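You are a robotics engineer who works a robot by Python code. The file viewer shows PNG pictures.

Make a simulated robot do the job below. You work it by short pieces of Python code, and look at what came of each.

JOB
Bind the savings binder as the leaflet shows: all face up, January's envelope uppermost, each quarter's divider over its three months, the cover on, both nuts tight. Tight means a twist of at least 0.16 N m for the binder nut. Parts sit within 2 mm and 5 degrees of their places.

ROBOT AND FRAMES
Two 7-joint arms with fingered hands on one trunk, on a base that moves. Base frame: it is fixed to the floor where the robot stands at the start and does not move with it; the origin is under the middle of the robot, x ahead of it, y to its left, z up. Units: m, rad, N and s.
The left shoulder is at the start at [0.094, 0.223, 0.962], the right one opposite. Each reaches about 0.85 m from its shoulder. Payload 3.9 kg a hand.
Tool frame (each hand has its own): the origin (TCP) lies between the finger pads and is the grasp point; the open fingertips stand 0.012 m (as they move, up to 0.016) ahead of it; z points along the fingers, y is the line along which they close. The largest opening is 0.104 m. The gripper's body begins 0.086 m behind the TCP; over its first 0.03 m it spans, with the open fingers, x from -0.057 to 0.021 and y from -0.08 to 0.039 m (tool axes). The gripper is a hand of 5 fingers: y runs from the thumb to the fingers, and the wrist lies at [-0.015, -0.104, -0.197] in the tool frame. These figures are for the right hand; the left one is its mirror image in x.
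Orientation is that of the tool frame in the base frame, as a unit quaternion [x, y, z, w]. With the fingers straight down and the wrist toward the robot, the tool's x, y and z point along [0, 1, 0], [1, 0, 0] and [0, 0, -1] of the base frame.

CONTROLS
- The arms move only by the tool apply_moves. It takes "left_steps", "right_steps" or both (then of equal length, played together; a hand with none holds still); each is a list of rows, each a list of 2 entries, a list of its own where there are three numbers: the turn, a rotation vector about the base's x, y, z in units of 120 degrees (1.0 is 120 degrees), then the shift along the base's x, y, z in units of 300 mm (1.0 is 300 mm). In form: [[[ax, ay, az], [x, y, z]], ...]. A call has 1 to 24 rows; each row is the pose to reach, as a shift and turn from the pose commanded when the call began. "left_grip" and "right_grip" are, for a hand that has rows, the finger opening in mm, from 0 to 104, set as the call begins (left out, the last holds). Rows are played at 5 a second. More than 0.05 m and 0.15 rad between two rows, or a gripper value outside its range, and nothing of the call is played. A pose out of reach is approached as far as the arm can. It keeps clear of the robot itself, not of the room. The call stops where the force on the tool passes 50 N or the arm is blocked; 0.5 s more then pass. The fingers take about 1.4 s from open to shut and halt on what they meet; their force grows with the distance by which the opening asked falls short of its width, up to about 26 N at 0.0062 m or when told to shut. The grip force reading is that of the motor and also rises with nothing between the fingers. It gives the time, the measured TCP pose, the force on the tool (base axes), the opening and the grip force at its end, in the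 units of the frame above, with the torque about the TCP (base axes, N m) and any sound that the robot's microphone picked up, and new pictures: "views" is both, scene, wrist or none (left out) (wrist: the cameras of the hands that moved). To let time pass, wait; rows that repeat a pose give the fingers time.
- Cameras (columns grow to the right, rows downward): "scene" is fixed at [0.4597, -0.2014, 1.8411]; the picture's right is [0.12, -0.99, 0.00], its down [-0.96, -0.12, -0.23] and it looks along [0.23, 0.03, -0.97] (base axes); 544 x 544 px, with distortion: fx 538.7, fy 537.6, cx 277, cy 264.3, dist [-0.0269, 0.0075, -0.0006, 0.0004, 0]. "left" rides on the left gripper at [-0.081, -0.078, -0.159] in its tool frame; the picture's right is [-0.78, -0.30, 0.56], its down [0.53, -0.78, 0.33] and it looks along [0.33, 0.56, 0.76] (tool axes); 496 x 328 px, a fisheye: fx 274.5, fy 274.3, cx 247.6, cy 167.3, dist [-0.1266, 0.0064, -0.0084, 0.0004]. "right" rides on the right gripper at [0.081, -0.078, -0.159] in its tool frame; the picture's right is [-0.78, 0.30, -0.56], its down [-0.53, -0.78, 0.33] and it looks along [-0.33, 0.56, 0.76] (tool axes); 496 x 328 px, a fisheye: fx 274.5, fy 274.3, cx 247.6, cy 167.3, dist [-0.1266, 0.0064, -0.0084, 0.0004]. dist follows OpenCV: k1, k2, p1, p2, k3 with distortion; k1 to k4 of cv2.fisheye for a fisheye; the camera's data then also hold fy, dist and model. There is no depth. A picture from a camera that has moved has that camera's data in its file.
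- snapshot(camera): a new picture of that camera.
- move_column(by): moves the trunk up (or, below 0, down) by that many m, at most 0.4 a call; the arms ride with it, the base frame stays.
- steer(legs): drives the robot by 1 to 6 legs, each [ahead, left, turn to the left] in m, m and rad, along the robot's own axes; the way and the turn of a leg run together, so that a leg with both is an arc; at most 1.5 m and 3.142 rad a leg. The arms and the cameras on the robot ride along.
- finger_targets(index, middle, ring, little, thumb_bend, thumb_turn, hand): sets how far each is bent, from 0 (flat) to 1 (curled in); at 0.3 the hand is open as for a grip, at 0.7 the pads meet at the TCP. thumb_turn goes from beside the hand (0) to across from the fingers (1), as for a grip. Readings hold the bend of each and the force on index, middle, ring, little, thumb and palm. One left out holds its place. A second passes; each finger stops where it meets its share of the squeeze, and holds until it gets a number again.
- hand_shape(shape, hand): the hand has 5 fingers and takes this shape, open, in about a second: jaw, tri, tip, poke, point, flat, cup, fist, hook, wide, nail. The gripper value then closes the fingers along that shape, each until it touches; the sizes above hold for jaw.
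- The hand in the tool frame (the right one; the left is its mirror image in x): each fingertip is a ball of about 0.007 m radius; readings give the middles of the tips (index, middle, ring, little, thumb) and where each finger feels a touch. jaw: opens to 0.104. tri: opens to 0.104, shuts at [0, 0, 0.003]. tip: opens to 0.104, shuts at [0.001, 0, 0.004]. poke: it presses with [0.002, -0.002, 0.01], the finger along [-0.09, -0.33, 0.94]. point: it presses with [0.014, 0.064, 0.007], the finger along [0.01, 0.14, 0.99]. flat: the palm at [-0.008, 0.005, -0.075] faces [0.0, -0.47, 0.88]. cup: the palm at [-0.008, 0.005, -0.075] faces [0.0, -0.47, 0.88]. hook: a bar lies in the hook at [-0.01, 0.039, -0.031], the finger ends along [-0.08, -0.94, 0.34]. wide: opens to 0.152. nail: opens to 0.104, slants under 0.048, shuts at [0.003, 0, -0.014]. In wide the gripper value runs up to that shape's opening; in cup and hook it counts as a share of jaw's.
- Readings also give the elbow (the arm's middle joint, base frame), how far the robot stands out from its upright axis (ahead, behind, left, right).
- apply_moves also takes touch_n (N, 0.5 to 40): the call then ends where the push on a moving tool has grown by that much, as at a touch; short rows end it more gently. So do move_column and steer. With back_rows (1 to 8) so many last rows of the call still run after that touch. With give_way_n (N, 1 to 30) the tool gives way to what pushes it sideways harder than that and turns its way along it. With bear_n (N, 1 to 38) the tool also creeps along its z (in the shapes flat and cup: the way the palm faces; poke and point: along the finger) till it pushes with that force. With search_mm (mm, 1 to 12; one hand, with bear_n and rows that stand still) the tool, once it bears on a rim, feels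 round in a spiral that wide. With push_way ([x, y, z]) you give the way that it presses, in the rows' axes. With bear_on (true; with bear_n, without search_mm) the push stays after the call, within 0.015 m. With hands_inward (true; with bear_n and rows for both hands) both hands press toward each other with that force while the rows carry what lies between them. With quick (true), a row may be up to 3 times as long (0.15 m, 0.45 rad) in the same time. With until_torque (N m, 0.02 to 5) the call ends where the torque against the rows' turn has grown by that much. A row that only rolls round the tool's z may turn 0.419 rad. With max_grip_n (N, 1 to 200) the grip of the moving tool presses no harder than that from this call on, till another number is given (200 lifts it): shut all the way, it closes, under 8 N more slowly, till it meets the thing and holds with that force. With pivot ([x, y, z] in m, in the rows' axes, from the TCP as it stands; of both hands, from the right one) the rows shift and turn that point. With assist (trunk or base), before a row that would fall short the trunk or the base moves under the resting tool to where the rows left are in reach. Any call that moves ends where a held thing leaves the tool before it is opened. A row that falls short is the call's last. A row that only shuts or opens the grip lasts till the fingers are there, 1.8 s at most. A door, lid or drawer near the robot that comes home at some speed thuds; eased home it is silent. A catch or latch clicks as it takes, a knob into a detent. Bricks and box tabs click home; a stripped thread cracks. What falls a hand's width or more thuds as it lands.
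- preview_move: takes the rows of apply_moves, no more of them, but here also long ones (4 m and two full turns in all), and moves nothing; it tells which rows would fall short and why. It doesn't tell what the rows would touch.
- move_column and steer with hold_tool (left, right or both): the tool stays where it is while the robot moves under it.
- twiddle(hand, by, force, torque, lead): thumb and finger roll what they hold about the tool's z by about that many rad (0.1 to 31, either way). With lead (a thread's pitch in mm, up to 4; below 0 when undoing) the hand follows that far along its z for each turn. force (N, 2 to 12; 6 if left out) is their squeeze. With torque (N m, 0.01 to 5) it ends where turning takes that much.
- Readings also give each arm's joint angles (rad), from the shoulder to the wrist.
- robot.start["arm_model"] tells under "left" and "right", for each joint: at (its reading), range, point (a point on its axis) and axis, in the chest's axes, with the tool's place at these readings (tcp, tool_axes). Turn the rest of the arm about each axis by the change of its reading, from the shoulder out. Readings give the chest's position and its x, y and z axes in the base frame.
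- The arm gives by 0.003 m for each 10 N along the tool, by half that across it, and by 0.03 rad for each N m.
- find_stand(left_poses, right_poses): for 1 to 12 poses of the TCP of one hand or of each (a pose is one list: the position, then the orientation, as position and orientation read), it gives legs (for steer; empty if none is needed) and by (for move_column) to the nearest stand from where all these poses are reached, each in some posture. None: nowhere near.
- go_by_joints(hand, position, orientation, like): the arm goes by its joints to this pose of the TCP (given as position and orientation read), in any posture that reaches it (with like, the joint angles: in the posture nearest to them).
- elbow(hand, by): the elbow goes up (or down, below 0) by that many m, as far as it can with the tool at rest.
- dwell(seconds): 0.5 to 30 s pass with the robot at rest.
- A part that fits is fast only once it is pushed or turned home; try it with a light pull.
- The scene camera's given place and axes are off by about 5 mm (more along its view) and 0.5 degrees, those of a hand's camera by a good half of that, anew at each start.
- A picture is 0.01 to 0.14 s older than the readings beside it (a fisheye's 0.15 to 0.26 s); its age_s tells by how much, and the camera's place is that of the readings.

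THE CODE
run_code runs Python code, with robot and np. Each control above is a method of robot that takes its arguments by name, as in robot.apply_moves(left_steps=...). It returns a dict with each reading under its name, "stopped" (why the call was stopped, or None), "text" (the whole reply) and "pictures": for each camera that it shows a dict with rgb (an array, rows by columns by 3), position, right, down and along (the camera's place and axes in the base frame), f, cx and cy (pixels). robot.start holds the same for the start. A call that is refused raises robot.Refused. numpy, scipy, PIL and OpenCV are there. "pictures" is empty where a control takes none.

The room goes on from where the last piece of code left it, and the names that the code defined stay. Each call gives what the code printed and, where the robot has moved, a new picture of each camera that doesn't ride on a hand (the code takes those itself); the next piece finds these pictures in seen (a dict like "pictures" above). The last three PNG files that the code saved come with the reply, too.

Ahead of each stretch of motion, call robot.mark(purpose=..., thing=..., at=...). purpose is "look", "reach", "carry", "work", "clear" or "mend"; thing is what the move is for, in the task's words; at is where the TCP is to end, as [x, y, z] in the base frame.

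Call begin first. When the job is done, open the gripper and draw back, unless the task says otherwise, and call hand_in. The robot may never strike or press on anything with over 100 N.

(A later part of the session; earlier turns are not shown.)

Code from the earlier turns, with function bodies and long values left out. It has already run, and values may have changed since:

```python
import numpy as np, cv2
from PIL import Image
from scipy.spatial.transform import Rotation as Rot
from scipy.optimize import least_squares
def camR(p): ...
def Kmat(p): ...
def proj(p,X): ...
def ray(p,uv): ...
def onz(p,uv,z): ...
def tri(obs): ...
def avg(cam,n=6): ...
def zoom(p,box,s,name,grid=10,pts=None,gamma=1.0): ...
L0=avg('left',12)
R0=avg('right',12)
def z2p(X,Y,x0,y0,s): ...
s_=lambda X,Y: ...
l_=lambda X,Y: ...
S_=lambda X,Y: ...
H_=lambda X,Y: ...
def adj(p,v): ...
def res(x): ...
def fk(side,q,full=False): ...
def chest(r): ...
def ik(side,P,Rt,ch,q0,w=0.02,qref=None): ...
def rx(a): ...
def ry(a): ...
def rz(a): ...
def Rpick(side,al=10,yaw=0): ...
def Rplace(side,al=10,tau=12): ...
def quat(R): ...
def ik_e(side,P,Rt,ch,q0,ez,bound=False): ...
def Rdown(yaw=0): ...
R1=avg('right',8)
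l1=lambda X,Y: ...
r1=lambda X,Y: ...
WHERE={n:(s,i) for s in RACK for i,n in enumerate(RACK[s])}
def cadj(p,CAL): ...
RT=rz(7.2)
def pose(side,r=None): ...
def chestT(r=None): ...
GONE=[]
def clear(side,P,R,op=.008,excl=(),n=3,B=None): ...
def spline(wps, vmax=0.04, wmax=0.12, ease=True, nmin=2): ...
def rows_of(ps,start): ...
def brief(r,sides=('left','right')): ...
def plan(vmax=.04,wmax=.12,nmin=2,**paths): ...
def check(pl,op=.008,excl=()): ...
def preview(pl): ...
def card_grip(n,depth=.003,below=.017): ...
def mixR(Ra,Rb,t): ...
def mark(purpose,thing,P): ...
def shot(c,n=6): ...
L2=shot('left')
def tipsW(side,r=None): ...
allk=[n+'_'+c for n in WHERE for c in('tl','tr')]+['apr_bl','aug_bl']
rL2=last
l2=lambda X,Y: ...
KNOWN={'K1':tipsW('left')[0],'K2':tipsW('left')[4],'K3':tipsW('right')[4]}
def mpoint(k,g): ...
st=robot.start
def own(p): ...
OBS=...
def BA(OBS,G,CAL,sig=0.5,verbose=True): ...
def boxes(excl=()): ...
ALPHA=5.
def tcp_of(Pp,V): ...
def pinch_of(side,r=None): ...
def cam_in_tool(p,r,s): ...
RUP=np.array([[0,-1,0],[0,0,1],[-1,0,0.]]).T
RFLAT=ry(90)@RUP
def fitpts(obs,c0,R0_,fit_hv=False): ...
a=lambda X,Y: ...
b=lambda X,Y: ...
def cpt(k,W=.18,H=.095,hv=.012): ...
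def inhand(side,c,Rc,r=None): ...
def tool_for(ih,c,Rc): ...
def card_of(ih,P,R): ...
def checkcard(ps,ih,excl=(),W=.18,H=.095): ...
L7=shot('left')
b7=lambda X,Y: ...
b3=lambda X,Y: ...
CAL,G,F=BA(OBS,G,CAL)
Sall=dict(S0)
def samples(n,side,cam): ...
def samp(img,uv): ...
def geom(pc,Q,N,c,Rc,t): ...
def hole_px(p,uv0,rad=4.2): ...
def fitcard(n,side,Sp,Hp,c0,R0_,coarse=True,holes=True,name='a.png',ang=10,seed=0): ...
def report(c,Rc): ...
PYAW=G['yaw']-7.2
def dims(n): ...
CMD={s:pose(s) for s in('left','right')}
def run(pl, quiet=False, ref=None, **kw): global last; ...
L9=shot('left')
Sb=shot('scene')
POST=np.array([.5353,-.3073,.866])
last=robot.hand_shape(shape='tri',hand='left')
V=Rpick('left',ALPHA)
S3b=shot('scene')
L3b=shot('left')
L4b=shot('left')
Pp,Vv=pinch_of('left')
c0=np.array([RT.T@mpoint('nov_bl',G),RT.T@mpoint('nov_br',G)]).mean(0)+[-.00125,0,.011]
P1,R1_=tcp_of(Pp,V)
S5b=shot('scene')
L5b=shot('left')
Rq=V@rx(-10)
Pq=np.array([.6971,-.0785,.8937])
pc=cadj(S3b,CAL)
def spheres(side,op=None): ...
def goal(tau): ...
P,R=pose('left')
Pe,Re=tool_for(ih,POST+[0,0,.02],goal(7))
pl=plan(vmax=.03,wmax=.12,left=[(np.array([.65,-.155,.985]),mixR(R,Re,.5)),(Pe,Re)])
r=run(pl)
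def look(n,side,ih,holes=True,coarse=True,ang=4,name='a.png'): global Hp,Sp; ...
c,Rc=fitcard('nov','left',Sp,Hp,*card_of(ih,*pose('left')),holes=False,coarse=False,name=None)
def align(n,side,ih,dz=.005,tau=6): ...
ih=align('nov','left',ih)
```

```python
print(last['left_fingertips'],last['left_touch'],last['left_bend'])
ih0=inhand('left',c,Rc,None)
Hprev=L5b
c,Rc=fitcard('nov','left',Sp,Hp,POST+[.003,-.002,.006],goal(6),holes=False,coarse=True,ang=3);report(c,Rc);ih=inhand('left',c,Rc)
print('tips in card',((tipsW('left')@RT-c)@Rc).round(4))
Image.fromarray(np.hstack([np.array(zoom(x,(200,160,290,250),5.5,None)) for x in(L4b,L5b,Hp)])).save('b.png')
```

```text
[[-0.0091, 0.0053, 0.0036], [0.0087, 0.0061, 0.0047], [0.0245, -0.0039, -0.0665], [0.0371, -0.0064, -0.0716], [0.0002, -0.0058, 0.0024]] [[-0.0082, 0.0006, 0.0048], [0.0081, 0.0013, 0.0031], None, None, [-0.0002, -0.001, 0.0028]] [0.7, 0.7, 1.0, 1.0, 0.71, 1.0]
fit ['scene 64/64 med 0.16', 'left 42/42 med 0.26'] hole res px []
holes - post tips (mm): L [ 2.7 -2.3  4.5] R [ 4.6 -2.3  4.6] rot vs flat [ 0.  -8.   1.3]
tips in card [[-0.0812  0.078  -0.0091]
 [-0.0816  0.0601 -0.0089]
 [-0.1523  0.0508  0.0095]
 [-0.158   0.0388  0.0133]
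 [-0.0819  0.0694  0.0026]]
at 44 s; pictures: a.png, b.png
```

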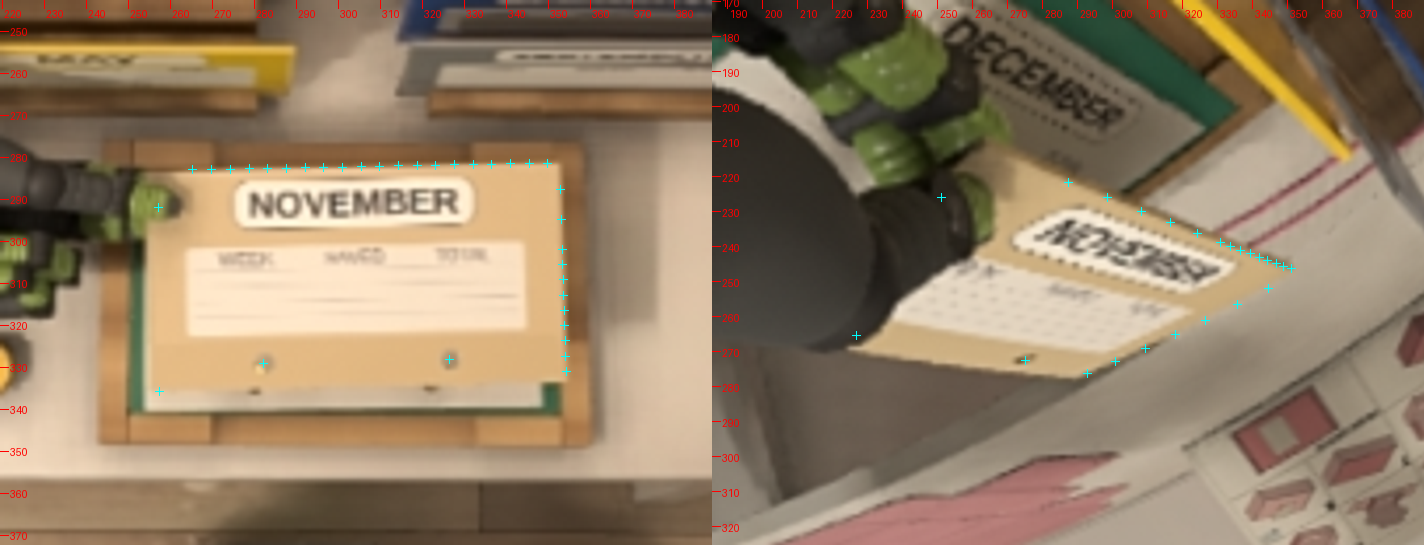

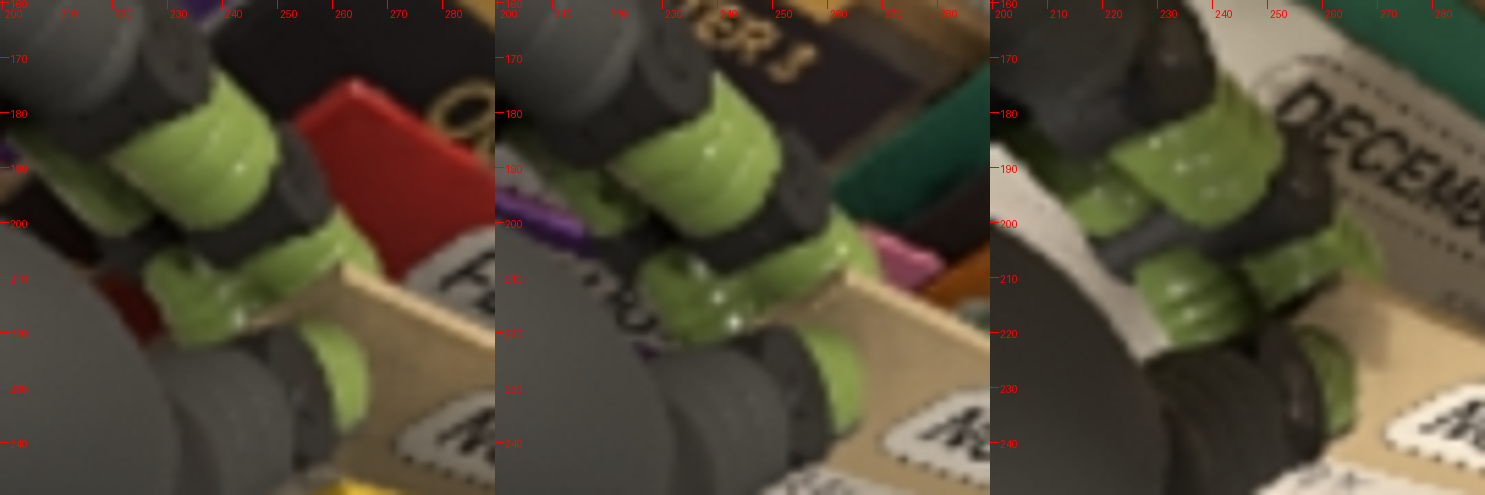

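```python
def align(n,side,ih,dz=.005,tau=6,coarse=True):
    r=run(plan(vmax=.006,wmax=.03,**{side:[tool_for(ih,POST+[0,0,dz],goal(tau))]}));print(r[side+'_fingertips'])
    ih=look(n,side,ih,holes=False,coarse=coarse,ang=2)
    zoom(Sp,(270,320,340,342),20,'c.png',grid=2)
    return ih
ih=align('nov','left',ih,tau=7)
```

```text
t 45.1 stopped: None []
  left P [ 0.6064 -0.2229  0.8764] F [ 0.2 -0.  -1.1] M [ 0.03 -0.02 -0.03] open 0.0 grip 26.1 ff [13.0, 12.7, 0.0, 0.0, 25.5, 0.0] q [ 0.29  0.61 -0.41  1.85  1.39 -1.4   2.  ] elb [0.333 0.097 0.946]
   vs target mm [ 1.7 -0.4 -0.2] vs tracked [ 1.1  0.7 -1.5] [-0.39  0.04 -0.15]
[[-0.0091, 0.0053, 0.0036], [0.0087, 0.0061, 0.0047], [0.0245, -0.0039, -0.0665], [0.0371, -0.0064, -0.0716], [0.0002, -0.0058, 0.0024]]
fit ['scene 60/64 med 0.09', 'left 42/42 med 0.17'] hole res px []
holes - post tips (mm): L [0.5 0.3 2.4] R [-0.   0.3  2.4] rot vs flat [-0.  -7.5 -0.4]
in-hand change mm [1.1 2.4 0.2] deg [-0.  -0.2  0.5]
at 45 s; pictures: scene, a.png, c.png
```

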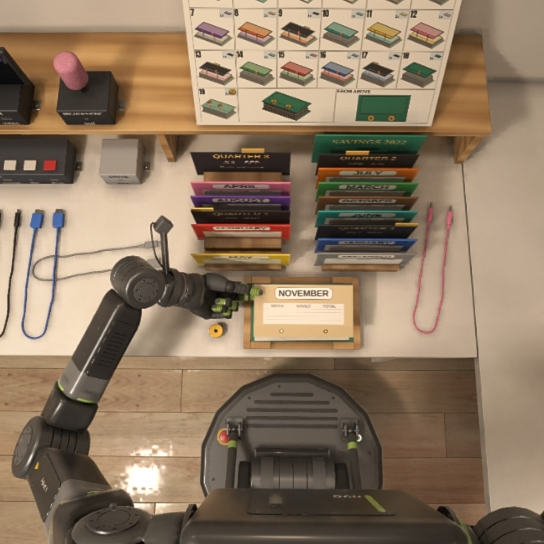

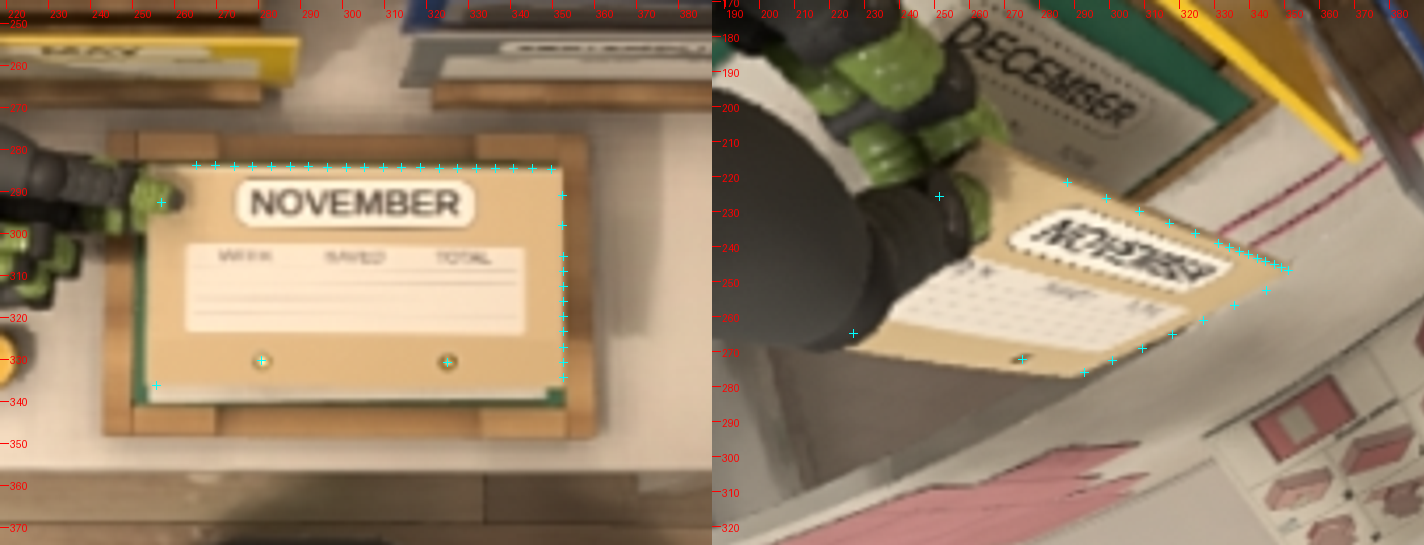

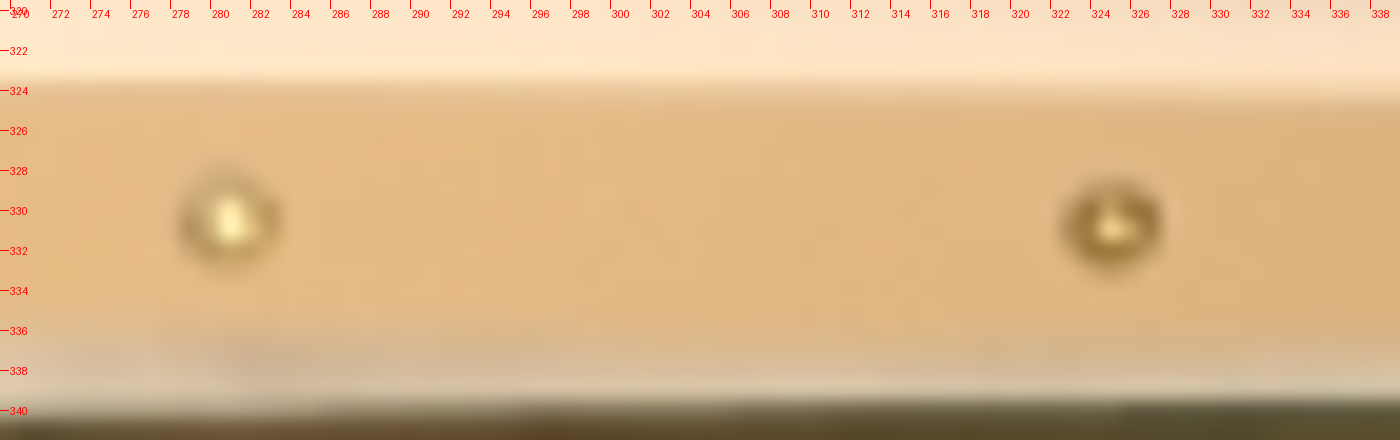

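```python
def thread(n,side,ih,depth=.017,tau=12,pitch=4,go=True):
    sg=1 if side=='left' else -1
    c,Rc=card_of(ih,*pose(side)); t0=-np.degrees(Rot.from_matrix(Rc@RFLAT.T).as_rotvec()[1])
    w=[tool_for(ih,POST+[0,0,-.004],goal(t0)),tool_for(ih,POST+[0,0,-depth],rx(sg*pitch)@goal(tau))]
    pl=plan(vmax=.004,wmax=.03,**{side:w});check(pl)
    if not go: return
    r=run(pl);return look(n,side,ih,holes=False,coarse=True,ang=2)
ih=thread('nov','left',ih)
```

```text
left 6 rows; min clearance (np.float64(8.3), 'tray', 7, 2) end [(np.float64(9.9), 'tray', 7), (np.float64(18.3), 'table', 7), (np.float64(23.4), 'nutA', 19)]
t 46.6 stopped: None []
  left P [ 0.604  -0.2238  0.8678] F [-0.1 -1.1 -0.2] M [0.03 0.03 0.03] open 0.0 grip 25.7 ff [12.8, 12.5, 0.0, 0.0, 25.1, 0.0] q [ 0.27  0.63 -0.43  1.91  1.28 -1.36  2.01] elb [0.324 0.1   0.948]
   vs target mm [-0.9  0.2 -0.6] vs tracked [ 0.2  0.8 -2.1] [-0.36  0.03  0.23]
fit ['scene 62/64 med 0.50', 'left 41/42 med 0.20'] hole res px []
holes - post tips (mm): L [ -3.7  -0.5 -13.5] R [ -2.4  -0.5 -14.5] rot vs flat [ 0.8 -9.2  0.9]
in-hand change mm [ 2.2 -4.  -0.4] deg [ 3.4 -0.7 -2.6]
at 47 s; pictures: scene, a.png
```

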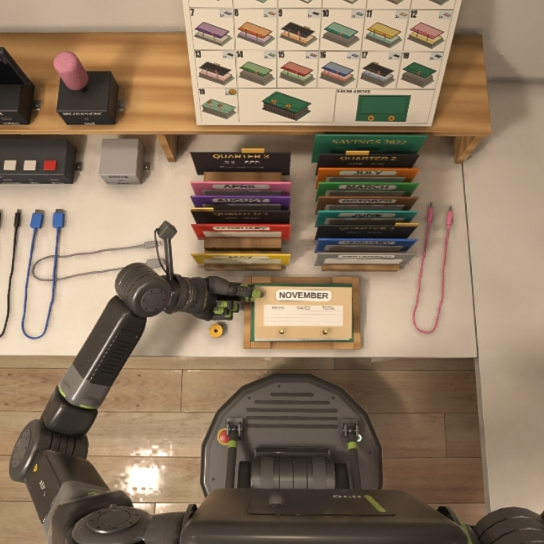

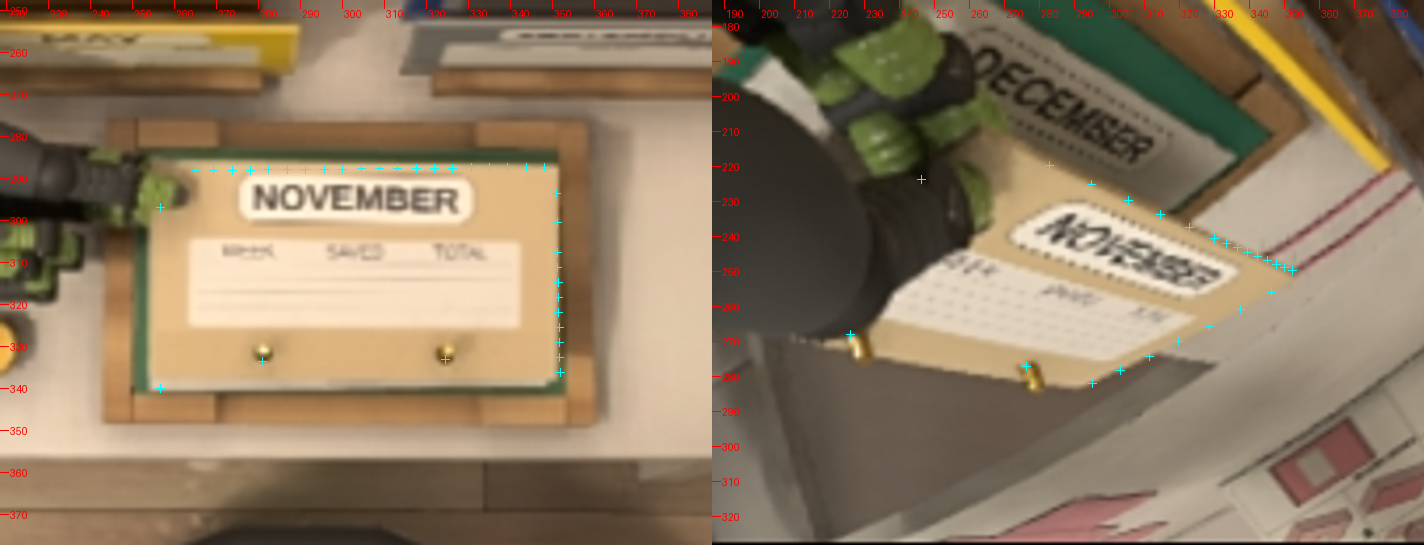

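```python
NAME=dict(dec="December's envelope",nov="November's envelope",oct="October's envelope",sep="September's envelope",aug="August's envelope",jul="July's envelope",jun="June's envelope",may="May's envelope",apr="April's envelope",mar="March's envelope",feb="February's envelope",jan="January's envelope",q1="Quarter 1 divider",q2="Quarter 2 divider",q3="Quarter 3 divider",q4="Quarter 4 divider",cov="cover")
def pre_pose(n,out=.025):
    s=WHERE[n][0];sg=1 if s=='left' else -1
    return tcp_of(card_grip(n,.0065,.016)+[0,sg*out,0],Rpick(s,ALPHA))
def release_plan(side,nxt=None,end=None):
    sg=1 if side=='left' else -1; P,R=pose(side); Pt,Rt=end or pre_pose(nxt)
    mid=np.array([.5*(P[0]+Pt[0])-.015,-.307+sg*.25,max(.925,Pt[2]+.01)])
    pl=plan(vmax=.032,wmax=.125,**{side:[(P+[0,sg*.02,0],R),(P+[0,sg*.06,.018],mixR(R,Rt,.08)),(mid,mixR(R,Rt,.6)),(Pt,Rt)]})
    pl[side]=[(P,R)]*2+[(P+[0,sg*.006,0],R)]+pl[side]
    return pl
def stack_view(name='a.png'):
    global Sp
    Sp=shot('scene');zoom(Sp,(225,262,375,357),8,name)
pl=release_plan('left','aug');check(pl)
mark('clear',NAME['nov'],pl['left'][-1][0])
r=run(pl,left_grip=7);stack_view()
```

```text
left 17 rows; min clearance (np.float64(9.4), 'tray', 7, 0) end [(np.float64(12.6), 'aug', 20), (np.float64(13.8), 'q1', 20), (np.float64(15.1), 'apr', 0)]
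t 51.3 stopped: None []
  left P [ 0.7684 -0.0832  0.9181] F [-0.2 -0.2 -0.2] M [ 0.03 -0.01  0.02] open 0.0079 grip 0.0 ff [0.0, 0.0, 0.0, 0.0, 0.0, 0.0] q [ 0.29  0.4   0.09  1.32  1.8  -0.97  0.07] elb [0.343 0.043 0.917]
   vs target mm [-0.7 -2.   0.9] vs tracked [-0.5 -1.2 -1.2] [ 0.11  0.18 -0.41]
at 51 s; pictures: scene, a.png
```

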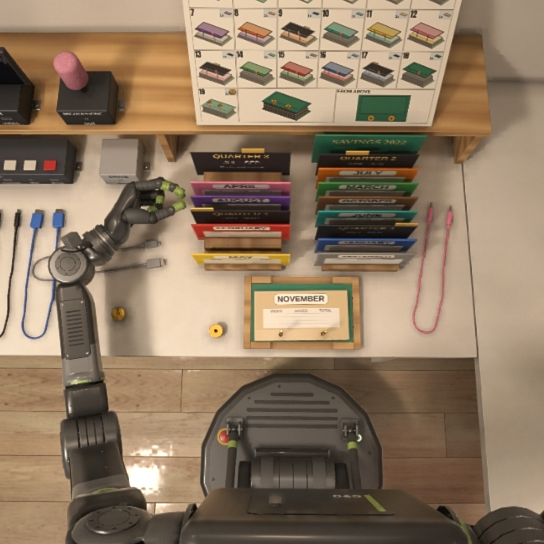

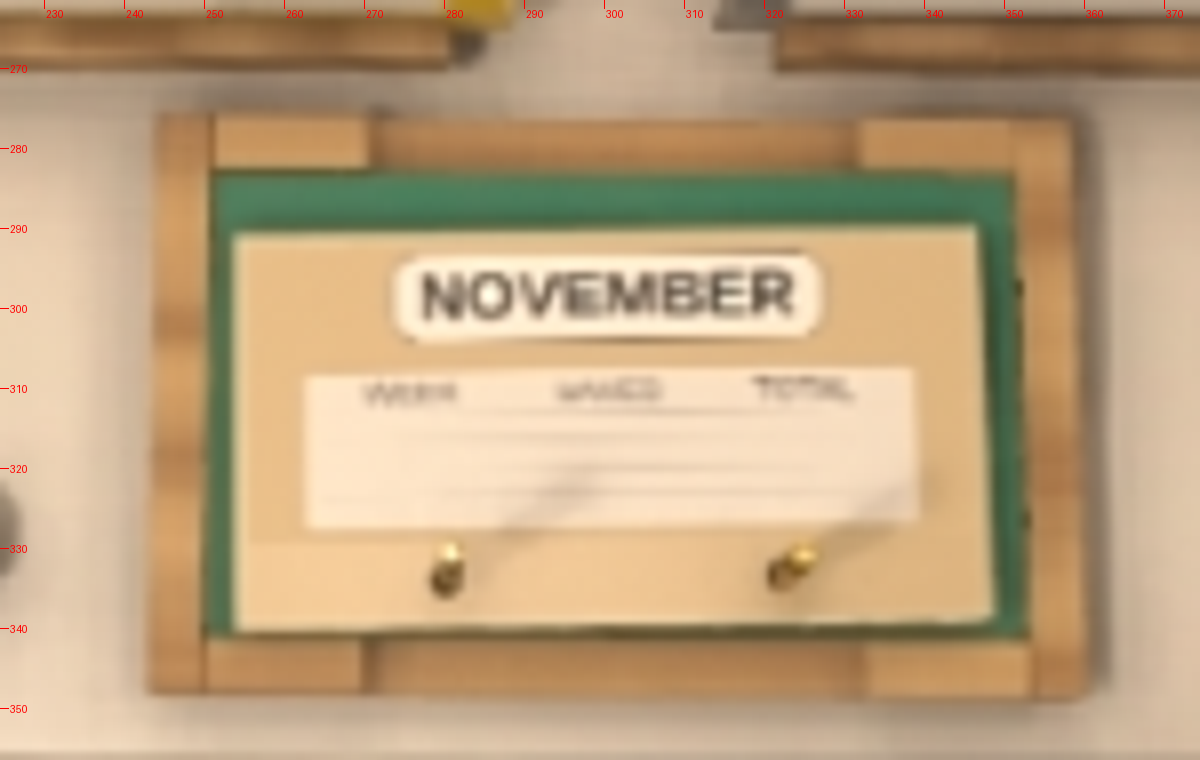

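```python
def fitflat(n,p,z,x0=(0,0,0)):
    W,H,hv,t=dims(n);Q,N=samples(n,'left','scene');Q2,N2=samples(n,'right','scene');Q=np.r_[Q,Q2];N=np.r_[N,N2];pc=cadj(p,CAL);img=p['rgb'].astype(float)
    un=lambda x:(np.array([POST[0]+x[0],POST[1]+x[1],z+x[3]]),rz(PYAW+x[2])@RFLAT); x=np.r_[x0,0.]
    for rg in(2,1.5,1.2):
        uv,nn,tg,_=geom(pc,Q,N,*un(x),t);s=np.arange(-rg-.75,rg+.76,.125)
        pr=np.mean([samp(img,uv[:,None]+s[None,:,None]*nn[:,None]+k*tg[:,None]) for k in(-1.5,-.5,.5,1.5)],0);g=np.linalg.norm(pr[:,12:]-pr[:,:-12],axis=2)
        w=np.maximum(g-.7*g.max(1,keepdims=True),0)+1e-9;m=uv+((w*s[6:-6]).sum(1)/w.sum(1))[:,None]*nn
        x=least_squares(lambda x:((geom(pc,Q,N,*un(x),t)[0]-m)*nn).sum(1)/.2,x,loss='soft_l1',x_scale=[.001,.001,1,.005]).x
    c,R=un(x);ctr=c+R@[0,H/2-hv,0]-(np.array([POST[0],POST[1],c[2]])+rz(PYAW)@RFLAT@[0,H/2-hv,0])
    print(n,'centre off mm',(ctr[:2]*1000).round(1),'yaw %.2f'%x[2],'z by size %.4f (expected %.4f)'%(c[2],z));return x
fitflat('nov',Sp,.817);fitflat('dec',Sb,.8145)
q0=np.array(last['right_joint angles']); Pw=np.array([.69,-.585,1.04]);Rw=pre_pose('oct')[1]
q1,e,pts_=ik_e('right',Pw,Rw,chestT(),np.array([0.5,0.8,-0.6,1.5,2.,-0.7,0.]),1.0);print(q1,e,pts_[3])
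cp,cR=chestT()
for t in np.linspace(0,1,11):
    p,R,pts_,_=fk('right',q0+(q1-q0)*t,True); print((cR@p+cp).round(3),(cR@pts_[3]+cp).round(3),clear('right',cR@p+cp,cR@R,.1,n=1))
```

```text
nov centre off mm [-0.3  1.7] yaw 0.88 z by size 0.8195 (expected 0.8170)
dec centre off mm [-0.3  1.6] yaw 0.80 z by size 0.8173 (expected 0.8145)
[ 0.05218133  0.90015746  0.03830922  1.75230841  2.18392375 -0.71770146  0.2834788 ] 7.194765596772021e-06 [ 0.26100739 -0.78549481  1.00000396]
[ 0.66  -0.643  1.151] [ 0.334 -0.838  1.248] [(np.float64(251.4), 'q4', 0)]
[ 0.642 -0.527  1.159] [ 0.351 -0.834  1.233] [(np.float64(228.4), 'q4', 5)]
[ 0.625 -0.448  1.217] [ 0.366 -0.829  1.213] [(np.float64(261.2), 'q4', 19)]
[ 0.637 -0.426  1.294] [ 0.377 -0.824  1.188] [(np.float64(266.9), 'leaf4', 29)]
[ 0.685 -0.457  1.347] [ 0.381 -0.819  1.16 ] [(np.float64(242.0), 'leaf4', 29)]
[ 0.751 -0.517  1.343] [ 0.379 -0.814  1.129] [(np.float64(196.6), 'leaf4', 0)]
[ 0.805 -0.573  1.278] [ 0.37  -0.809  1.097] [(np.float64(143.6), 'leaf4', 0)]
[ 0.823 -0.601  1.18 ] [ 0.353 -0.803  1.067] [(np.float64(134.2), 'leaf4', 0)]
[ 0.8   -0.6    1.091] [ 0.329 -0.797  1.039] [(np.float64(134.7), 'leaf3', 5)]
[ 0.749 -0.586  1.042] [ 0.298 -0.792  1.016] [(np.float64(119.3), 'oct', 20)]
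[ 0.69  -0.585  1.04 ] [ 0.261 -0.785  1.   ] [(np.float64(122.5), 'q4', 5)]
at 51 s; pictures: none, as the robot has not moved
```

```python
fitflat('cov',Sall,.812)
_d=dims
gp=card_grip('oct',.0065,.016);mark('reach',NAME['oct'],gp)
last=robot.hand_shape(shape='tri',hand='right')
r=robot.go_by_joints(hand='right',position=(RT@Pw).tolist(),orientation=quat(RT@Rw),like=q1.tolist());last=r;brief(r,('right',));CMD['right']=(Pw,Rw)
R2=shot('right');S2r=shot('scene');rR2=last
pts=np.array([mpoint(k,G) for k in allk+['postL_top','postR_top','green_fr','green_nr']])
zoom(R2,(0,0,496,328),3,'b.png',grid=20,pts=proj(cadj(R2,CAL),np.r_[pts,tipsW('right')]))
```

```text
cov centre off mm [-2.3  0.6] yaw -0.02 z by size 0.8225 (expected 0.8120)
t 58.4 stopped: None []
  right P [ 0.6903 -0.5866  1.0398] F [0.5 0.2 0.1] M [ 0.02  0.02 -0.03] open 0.1022 grip 0.1 ff [0.1, 0.0, 0.0, 0.0, 0.0, 0.0] q [ 0.04  0.97 -0.01  1.77  2.29 -0.65  0.22] elb [ 0.258 -0.797  1.019]
at 58 s; pictures: scene, b.png
```

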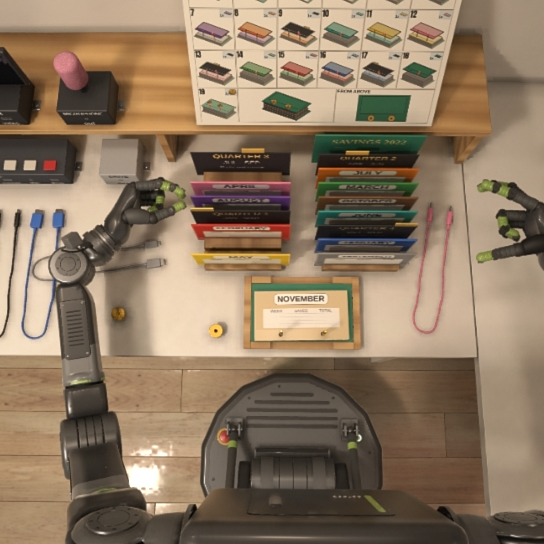

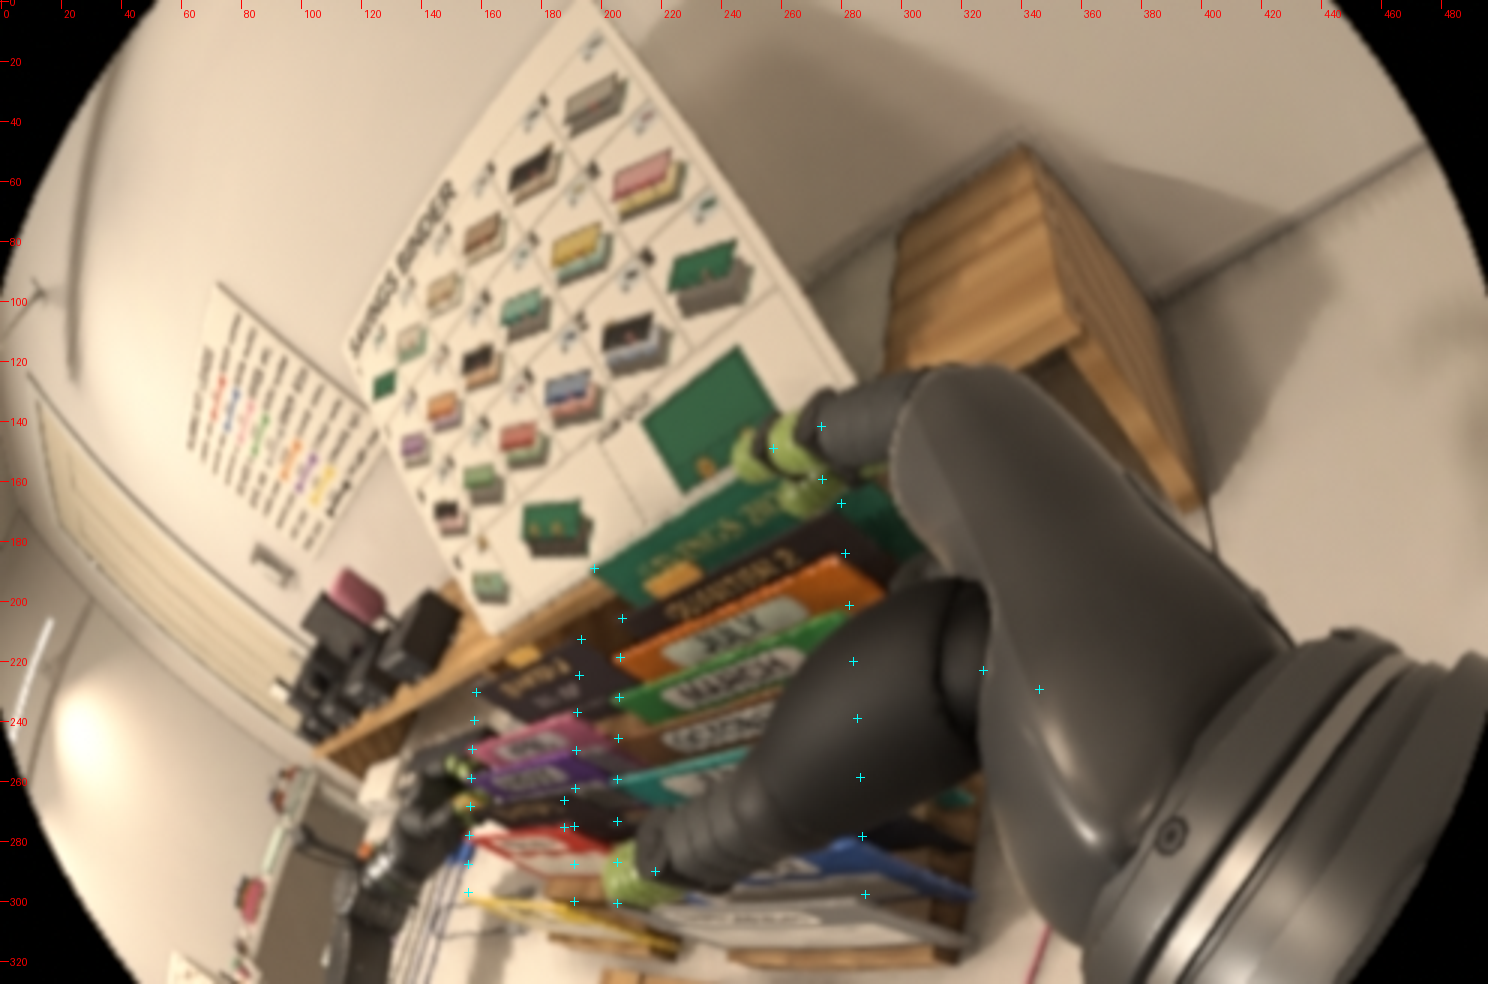

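```python
t,C=cam_in_tool(R2,last,'right');print(t.round(4),C.T.round(3).tolist(),last['right_fingertips'])
Pt,Rt=pre_pose('oct')
pl=plan(vmax=.025,right=[(np.array([.745,-.565,.965]),Rt),(Pt,Rt)]);check(pl)
r=run(pl,right_grip=7);print(r['right_fingertips'])
def grip_view(n):
    global Sp,Hp
    s=WHERE[n][0];Sp=shot('scene');Hp=shot(s);t,C=cam_in_tool(Hp,last,s);print('cam in tool',t.round(4))
    pts=np.array([mpoint(k,G) for k in allk if k.split('_')[0] not in GONE]);tw=tipsW(s)[[0,1,4]]
    u,v=proj(cadj(Sp,CAL),tw.mean(0))[0].astype(int)
    i1=zoom(Sp,(u-30,v-35,u+30,v+35),10,None,pts=proj(cadj(Sp,CAL),np.r_[pts,tw]))
    x0=180 if s=='left' else 116
    i2=zoom(Hp,(x0,153,x0+200,328),4,None,pts=proj(cadj(Hp,CAL),np.r_[pts,tw]))
    Image.fromarray(np.hstack([np.array(i1),np.array(i2)])).save('b.png');print('box',u-30,v-35)
grip_view('oct');R3=Hp;S3r=Sp;rR3=last
```

```text
[ 0.0834 -0.079  -0.1571] [[-0.775, 0.297, -0.558], [-0.536, -0.777, 0.33], [-0.335, 0.555, 0.761]] [[0.0087, 0.0575, 0.0033], [-0.0091, 0.0595, 0.004], [-0.0253, -0.0067, -0.0551], [-0.0368, -0.0075, -0.0617], [0.0001, -0.0597, 0.0021]]
right 7 rows; min clearance (np.float64(12.7), 'oct', 20, 6) end [(np.float64(12.7), 'oct', 20), (np.float64(13.7), 'jun', 20), (np.float64(15.2), 'mar', 0)]
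t 61.1 stopped: None []
  right P [ 0.7672 -0.5349  0.9209] F [ 0.1 -0.5  0.3] M [ 0.01 -0.02 -0.02] open 0.0067 grip 0.0 ff [0.0, 0.1, 0.0, 0.0, 0.1, 0.0] q [ 0.32  0.61 -0.24  1.32  2.17 -0.76 -0.06] elb [ 0.334 -0.714  0.95 ]
   vs target mm [-1.5 -0.6  3.7] vs tracked [-1.2 -2.3  3.5] [ 0.09  0.22 -0.44]
[[0.0084, 0.0098, 0.0035], [-0.0095, 0.0102, 0.0038], [-0.0255, -0.0075, -0.056], [-0.036, -0.0084, -0.062], [-0.0005, -0.0098, 0.0013]]
cam in tool [ 0.0822 -0.0774 -0.159 ]
box 397 163
at 61 s; pictures: scene, b.png
```

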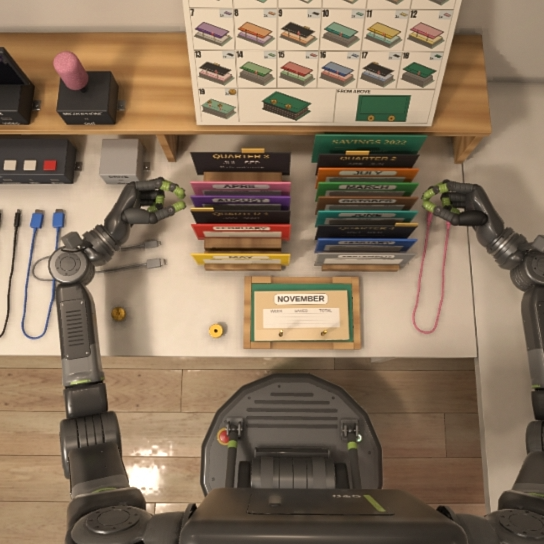

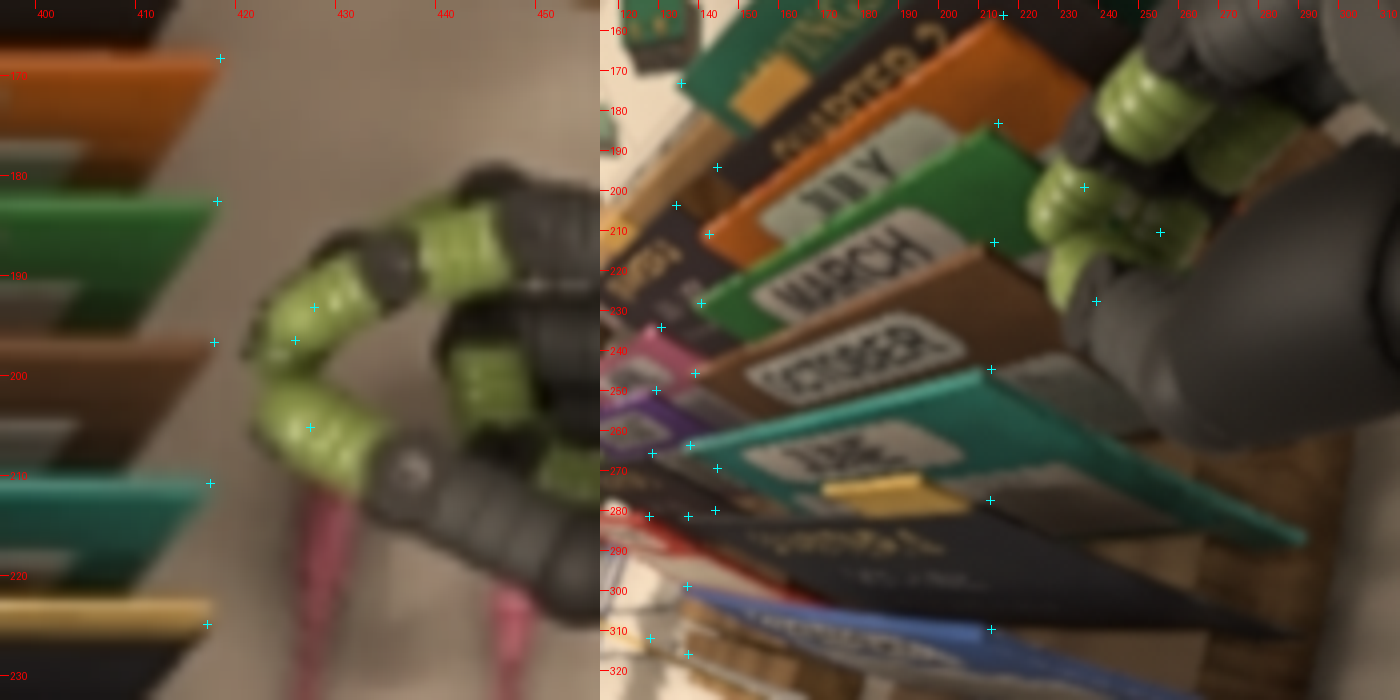

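```python
last=robot.dwell(seconds=.5);brief(last,('right',));print(last['right_fingertips'],last['right_bend'])
Sp=shot('scene');Hp=shot('right',10);t,C=cam_in_tool(Hp,last,'right');print(t.round(4))
tw=tipsW('right')[[0,1,4]];pts=np.array([mpoint(k,G) for k in allk])
zoom(Sp,(405,175,455,220),20,'a.png',grid=2,pts=proj(cadj(Sp,CAL),np.r_[pts,tw]),gamma=.7)
zoom(Hp,(125,145,305,325),7,'b.png',pts=proj(cadj(Hp,CAL),np.r_[pts,tw]),gamma=.7)
```

```text
t 61.6 stopped: None []
  right P [ 0.7672 -0.5349  0.9209] F [-0.1  0.7 -0.8] M [ 0.    0.02 -0.01] open 0.0071 grip 0.0 ff [0.0, 0.0, 0.0, 0.0, 0.1, 0.0] q [ 0.32  0.61 -0.24  1.32  2.17 -0.76 -0.06] elb [ 0.334 -0.714  0.95 ]
[[0.0084, 0.0098, 0.0035], [-0.0092, 0.0104, 0.0045], [-0.0255, -0.0075, -0.056], [-0.036, -0.0084, -0.062], [0.0, -0.0114, 0.0023]] [0.67, 0.67, 0.95, 0.96, 0.67, 1.0]
[ 0.0822 -0.0774 -0.159 ]
at 62 s; pictures: scene, a.png, b.png
```

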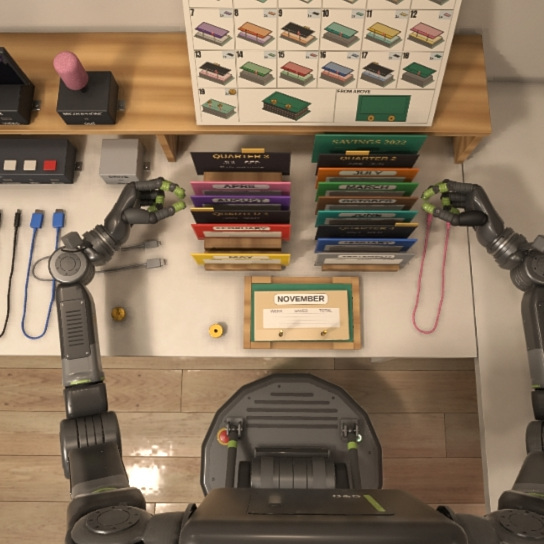

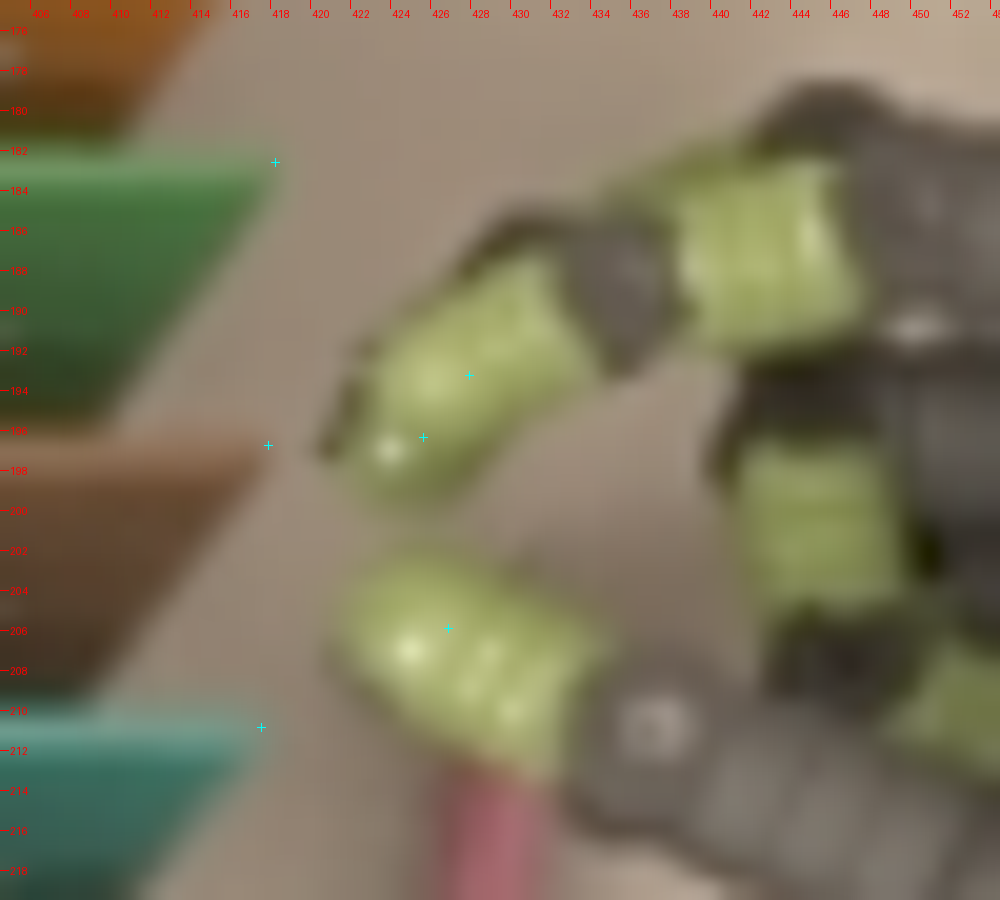

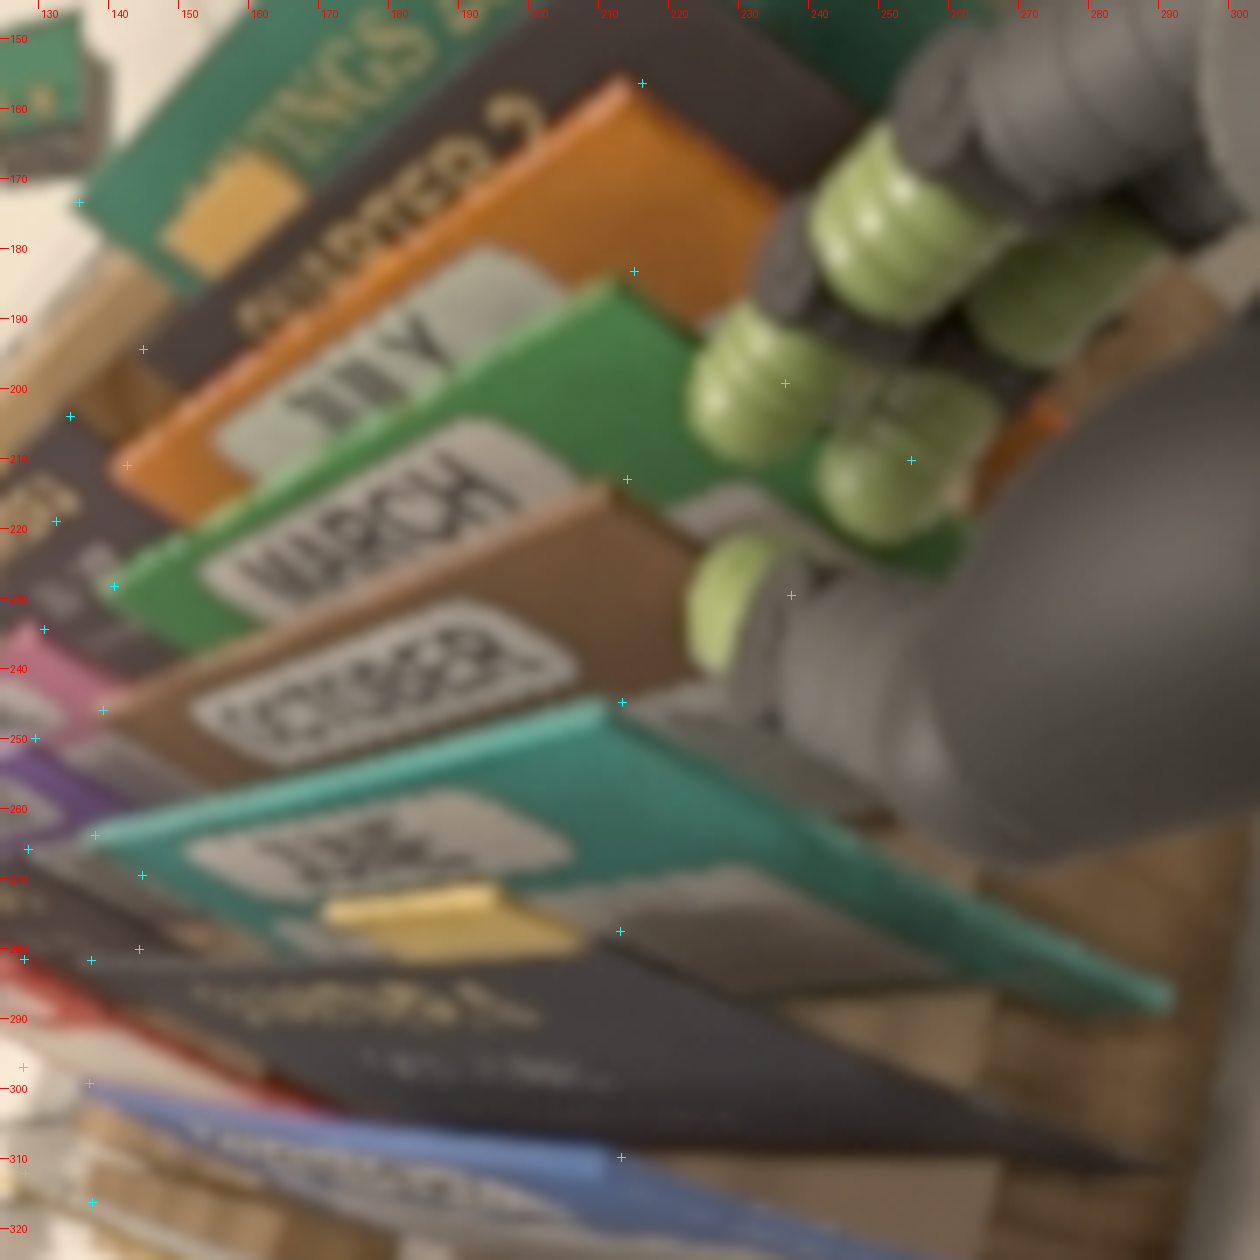

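```python
def orth(M):
    u,_,v=np.linalg.svd(M);return u@v
MR=orth(np.array([[-0.7758,0.2965,-0.557],[-0.5352,-0.7768,0.3322],[-0.334,0.556,0.7612]]).T)
ML=orth(np.array([[-0.7764,-0.2947,0.557],[0.5344,-0.7765,0.334],[0.334,0.5574,0.7603]]).T)
MNT={'right':(np.array([.081,-.078,-.159]),MR),'left':(np.array([-.081,-.078,-.159]),ML)}
def pose_cam(p):
    t,C=MNT[p['cam']];R=orth(RT.T@camR(p).T@C.T);return RT.T@p['position']-R@t,R
def tips_cam(p,tl): 
    P,R=pose_cam(p);return (np.array(tl)@R.T+P)@RT.T
R4=Hp;S4r=Sp
tR=last['right_fingertips'];t0R=st['right_fingertips'];t0L=st['left_fingertips']
KNOWN.update(K1=tips_cam(L2,rL2['left_fingertips'])[0],K2=tips_cam(L2,rL2['left_fingertips'])[4],K3=tips_cam(R1,t0R)[4],K10=tips_cam(L7,[[-0.0023,0.0017,-0.0014]])[0])
for k,j in(('K4',0),('K5',1),('K6',4)):KNOWN[k]=tips_cam(L0,t0L)[j]
for k,j in(('K7',0),('K8',1),('K9',4)):KNOWN[k]=tips_cam(R0,t0R)[j]
w=tips_cam(R4,tR);KNOWN.update(K11=w[0],K12=w[1],K13=w[4]);R4o=own(R4)
w=tips_cam(L3b,[[-0.009,0.0100,0.0038],[-0.0003,-0.0113,0.0027]]);KNOWN.update(K14=w[0],K15=w[1])
OBS+=[('K11',S4r,(426.3,193.6)),('K12',S4r,(424.7,196.6)),('K13',S4r,(425.2,205.6)),('K11',R4o,(232.1,201.7)),('K12',R4o,(250.2,213.3)),('K13',R4o,(233,231.3)),('K14',S3b,(178.3,234.2)),('K15',S3b,(180.2,246.5))]
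for k,v in dict(jul_tr=(620,79),mar_tr=(615,277),oct_tr=(609,485),jun_tr=(604,708),jan_tr=(605,1163),jul_tl=(108,466),mar_tl=(93,590),jun_tl=(80,836),jan_tl=(78,1090),cov_tl=(72,207),jun_br=(1172,995),q4_br=(1180,1167)).items():OBS.append((k,R4,z2p(*v,125,145,7)))
OBS+=[('postL_top',L9,z2p(207,350,190,255,12)),('postR_top',L9,z2p(694,645,190,255,12))]
for k,v in dict(feb_tl=(637,229),nov_tl=(640,412),may_tl=(642,609),feb_tr=(1091,525),nov_tr=(1100,634),may_tr=(1107,742),may_bl=(130,862),jan_tl=(1160,657),jun_tl=(1140,470),jul_tl=(1105,205)).items():OBS.append((k,L3b,b3(*v)))
CAL,G,F=BA(OBS,G,CAL)
for k in('dec_tl','may_tl','sep_tr','oct_tr','postL_top','postR_top','green_fl'): print(k,(mpoint(k,G)@RT).round(4))
print(pose_cam(R4)[0].round(4),pose('right')[0].round(4))
```

```text
scene rms 0.27 [] 
left rms 0.45 [('jul_tl', [0.3, 1.4]), ('mar_tl', [1.6, 0.5])] [-1.3  0.1 -0.3  0.2  0.7  4.5]
right rms 0.41 [] [-0.6  0.2  0.4  1.3  2.   3.2]
left rms 0.52 [('apr_tr', [-1.4, -0.3]), ('mar_tl', [1.5, -1.7])] [ 0.6 -0.4  0.3 -1.1 -4.  -1. ]
right rms 0.47 [('postR_bot', [-0.6, -1.7])] [-0.3 -0.2 -0.1  0.   1.9 -0.2]
left rms 0.29 [] [ 0.1  0.1 -0.2 -0.2  0.6  0.1]
scene rms 0.43 [] 
left rms 0.81 [] 
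left rms 0.65 [] 
right rms 0.35 [] 
left rms 0.43 [] [-0.1 -0.1  0.3 -2.4 -0.5  0.1]
left rms 0.19 [] [ 0.1  0.   0.2  0.  -2.1  0.1]
scene rms 0.53 [] 
scene rms 0.6 [] 
right rms 0.36 [] 
scene rms 0.36 [] 
right rms 0.41 [] [ 0.   0.1 -0.4 -1.5  1.8 -1.1]
left rms 0.52 [] [ 0.2 -0.   0.1 -0.9 -0.2  0.8]
left rms 0.28 [] [ 0.1 -0.8  0.1  0.9  0.3  1. ]
{'scene': [0.0005, 0.0066, -0.0047, 0.0012, 0.0023, -0.0075], 'left': [0.0005, -0.0001, 0.0077, 0.0044, 0.0014, -0.0014], 'right': [0.0027, 0.0006, -0.0016, 0.0024, 0.0006, -0.0003]}
yaw 7.2709+-0.0669, X0 0.6729+-0.0005, dX 0.0240+-0.0001, Z0 0.9014+-0.0005, dZ 0.0079+-0.0001, YL -0.1945+-0.0009, YR -0.4244+-0.0009, W 0.1801+-0.0003, H 0.0947+-0.0004, CW 0.1955+-0.0005, CH 0.1129+-0.0007, cZ 0.9824+-0.0008, cX 0.8652+-0.0007, tX 0.5780+-0.0006, tY -0.3093+-0.0009, tZ 0.8115+-0.0010, pX 0.5346+-0.0006, pS 0.0797+-0.0006, pZ 0.8660+-0.0010
dec_tl [ 0.8172 -0.1035  0.949 ]
may_tl [ 0.673  -0.1037  0.9014]
sep_tr [ 0.6735 -0.5136  0.9014]
oct_tr [ 0.7696 -0.5135  0.9331]
postL_top [ 0.5349 -0.2688  0.866 ]
postR_top [ 0.535  -0.3485  0.866 ]
green_fl [ 0.6348 -0.2107  0.8115]
[ 0.7673 -0.5346  0.9221] [ 0.7672 -0.5349  0.9209]
at 62 s; pictures: none, as the robot has not moved
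```

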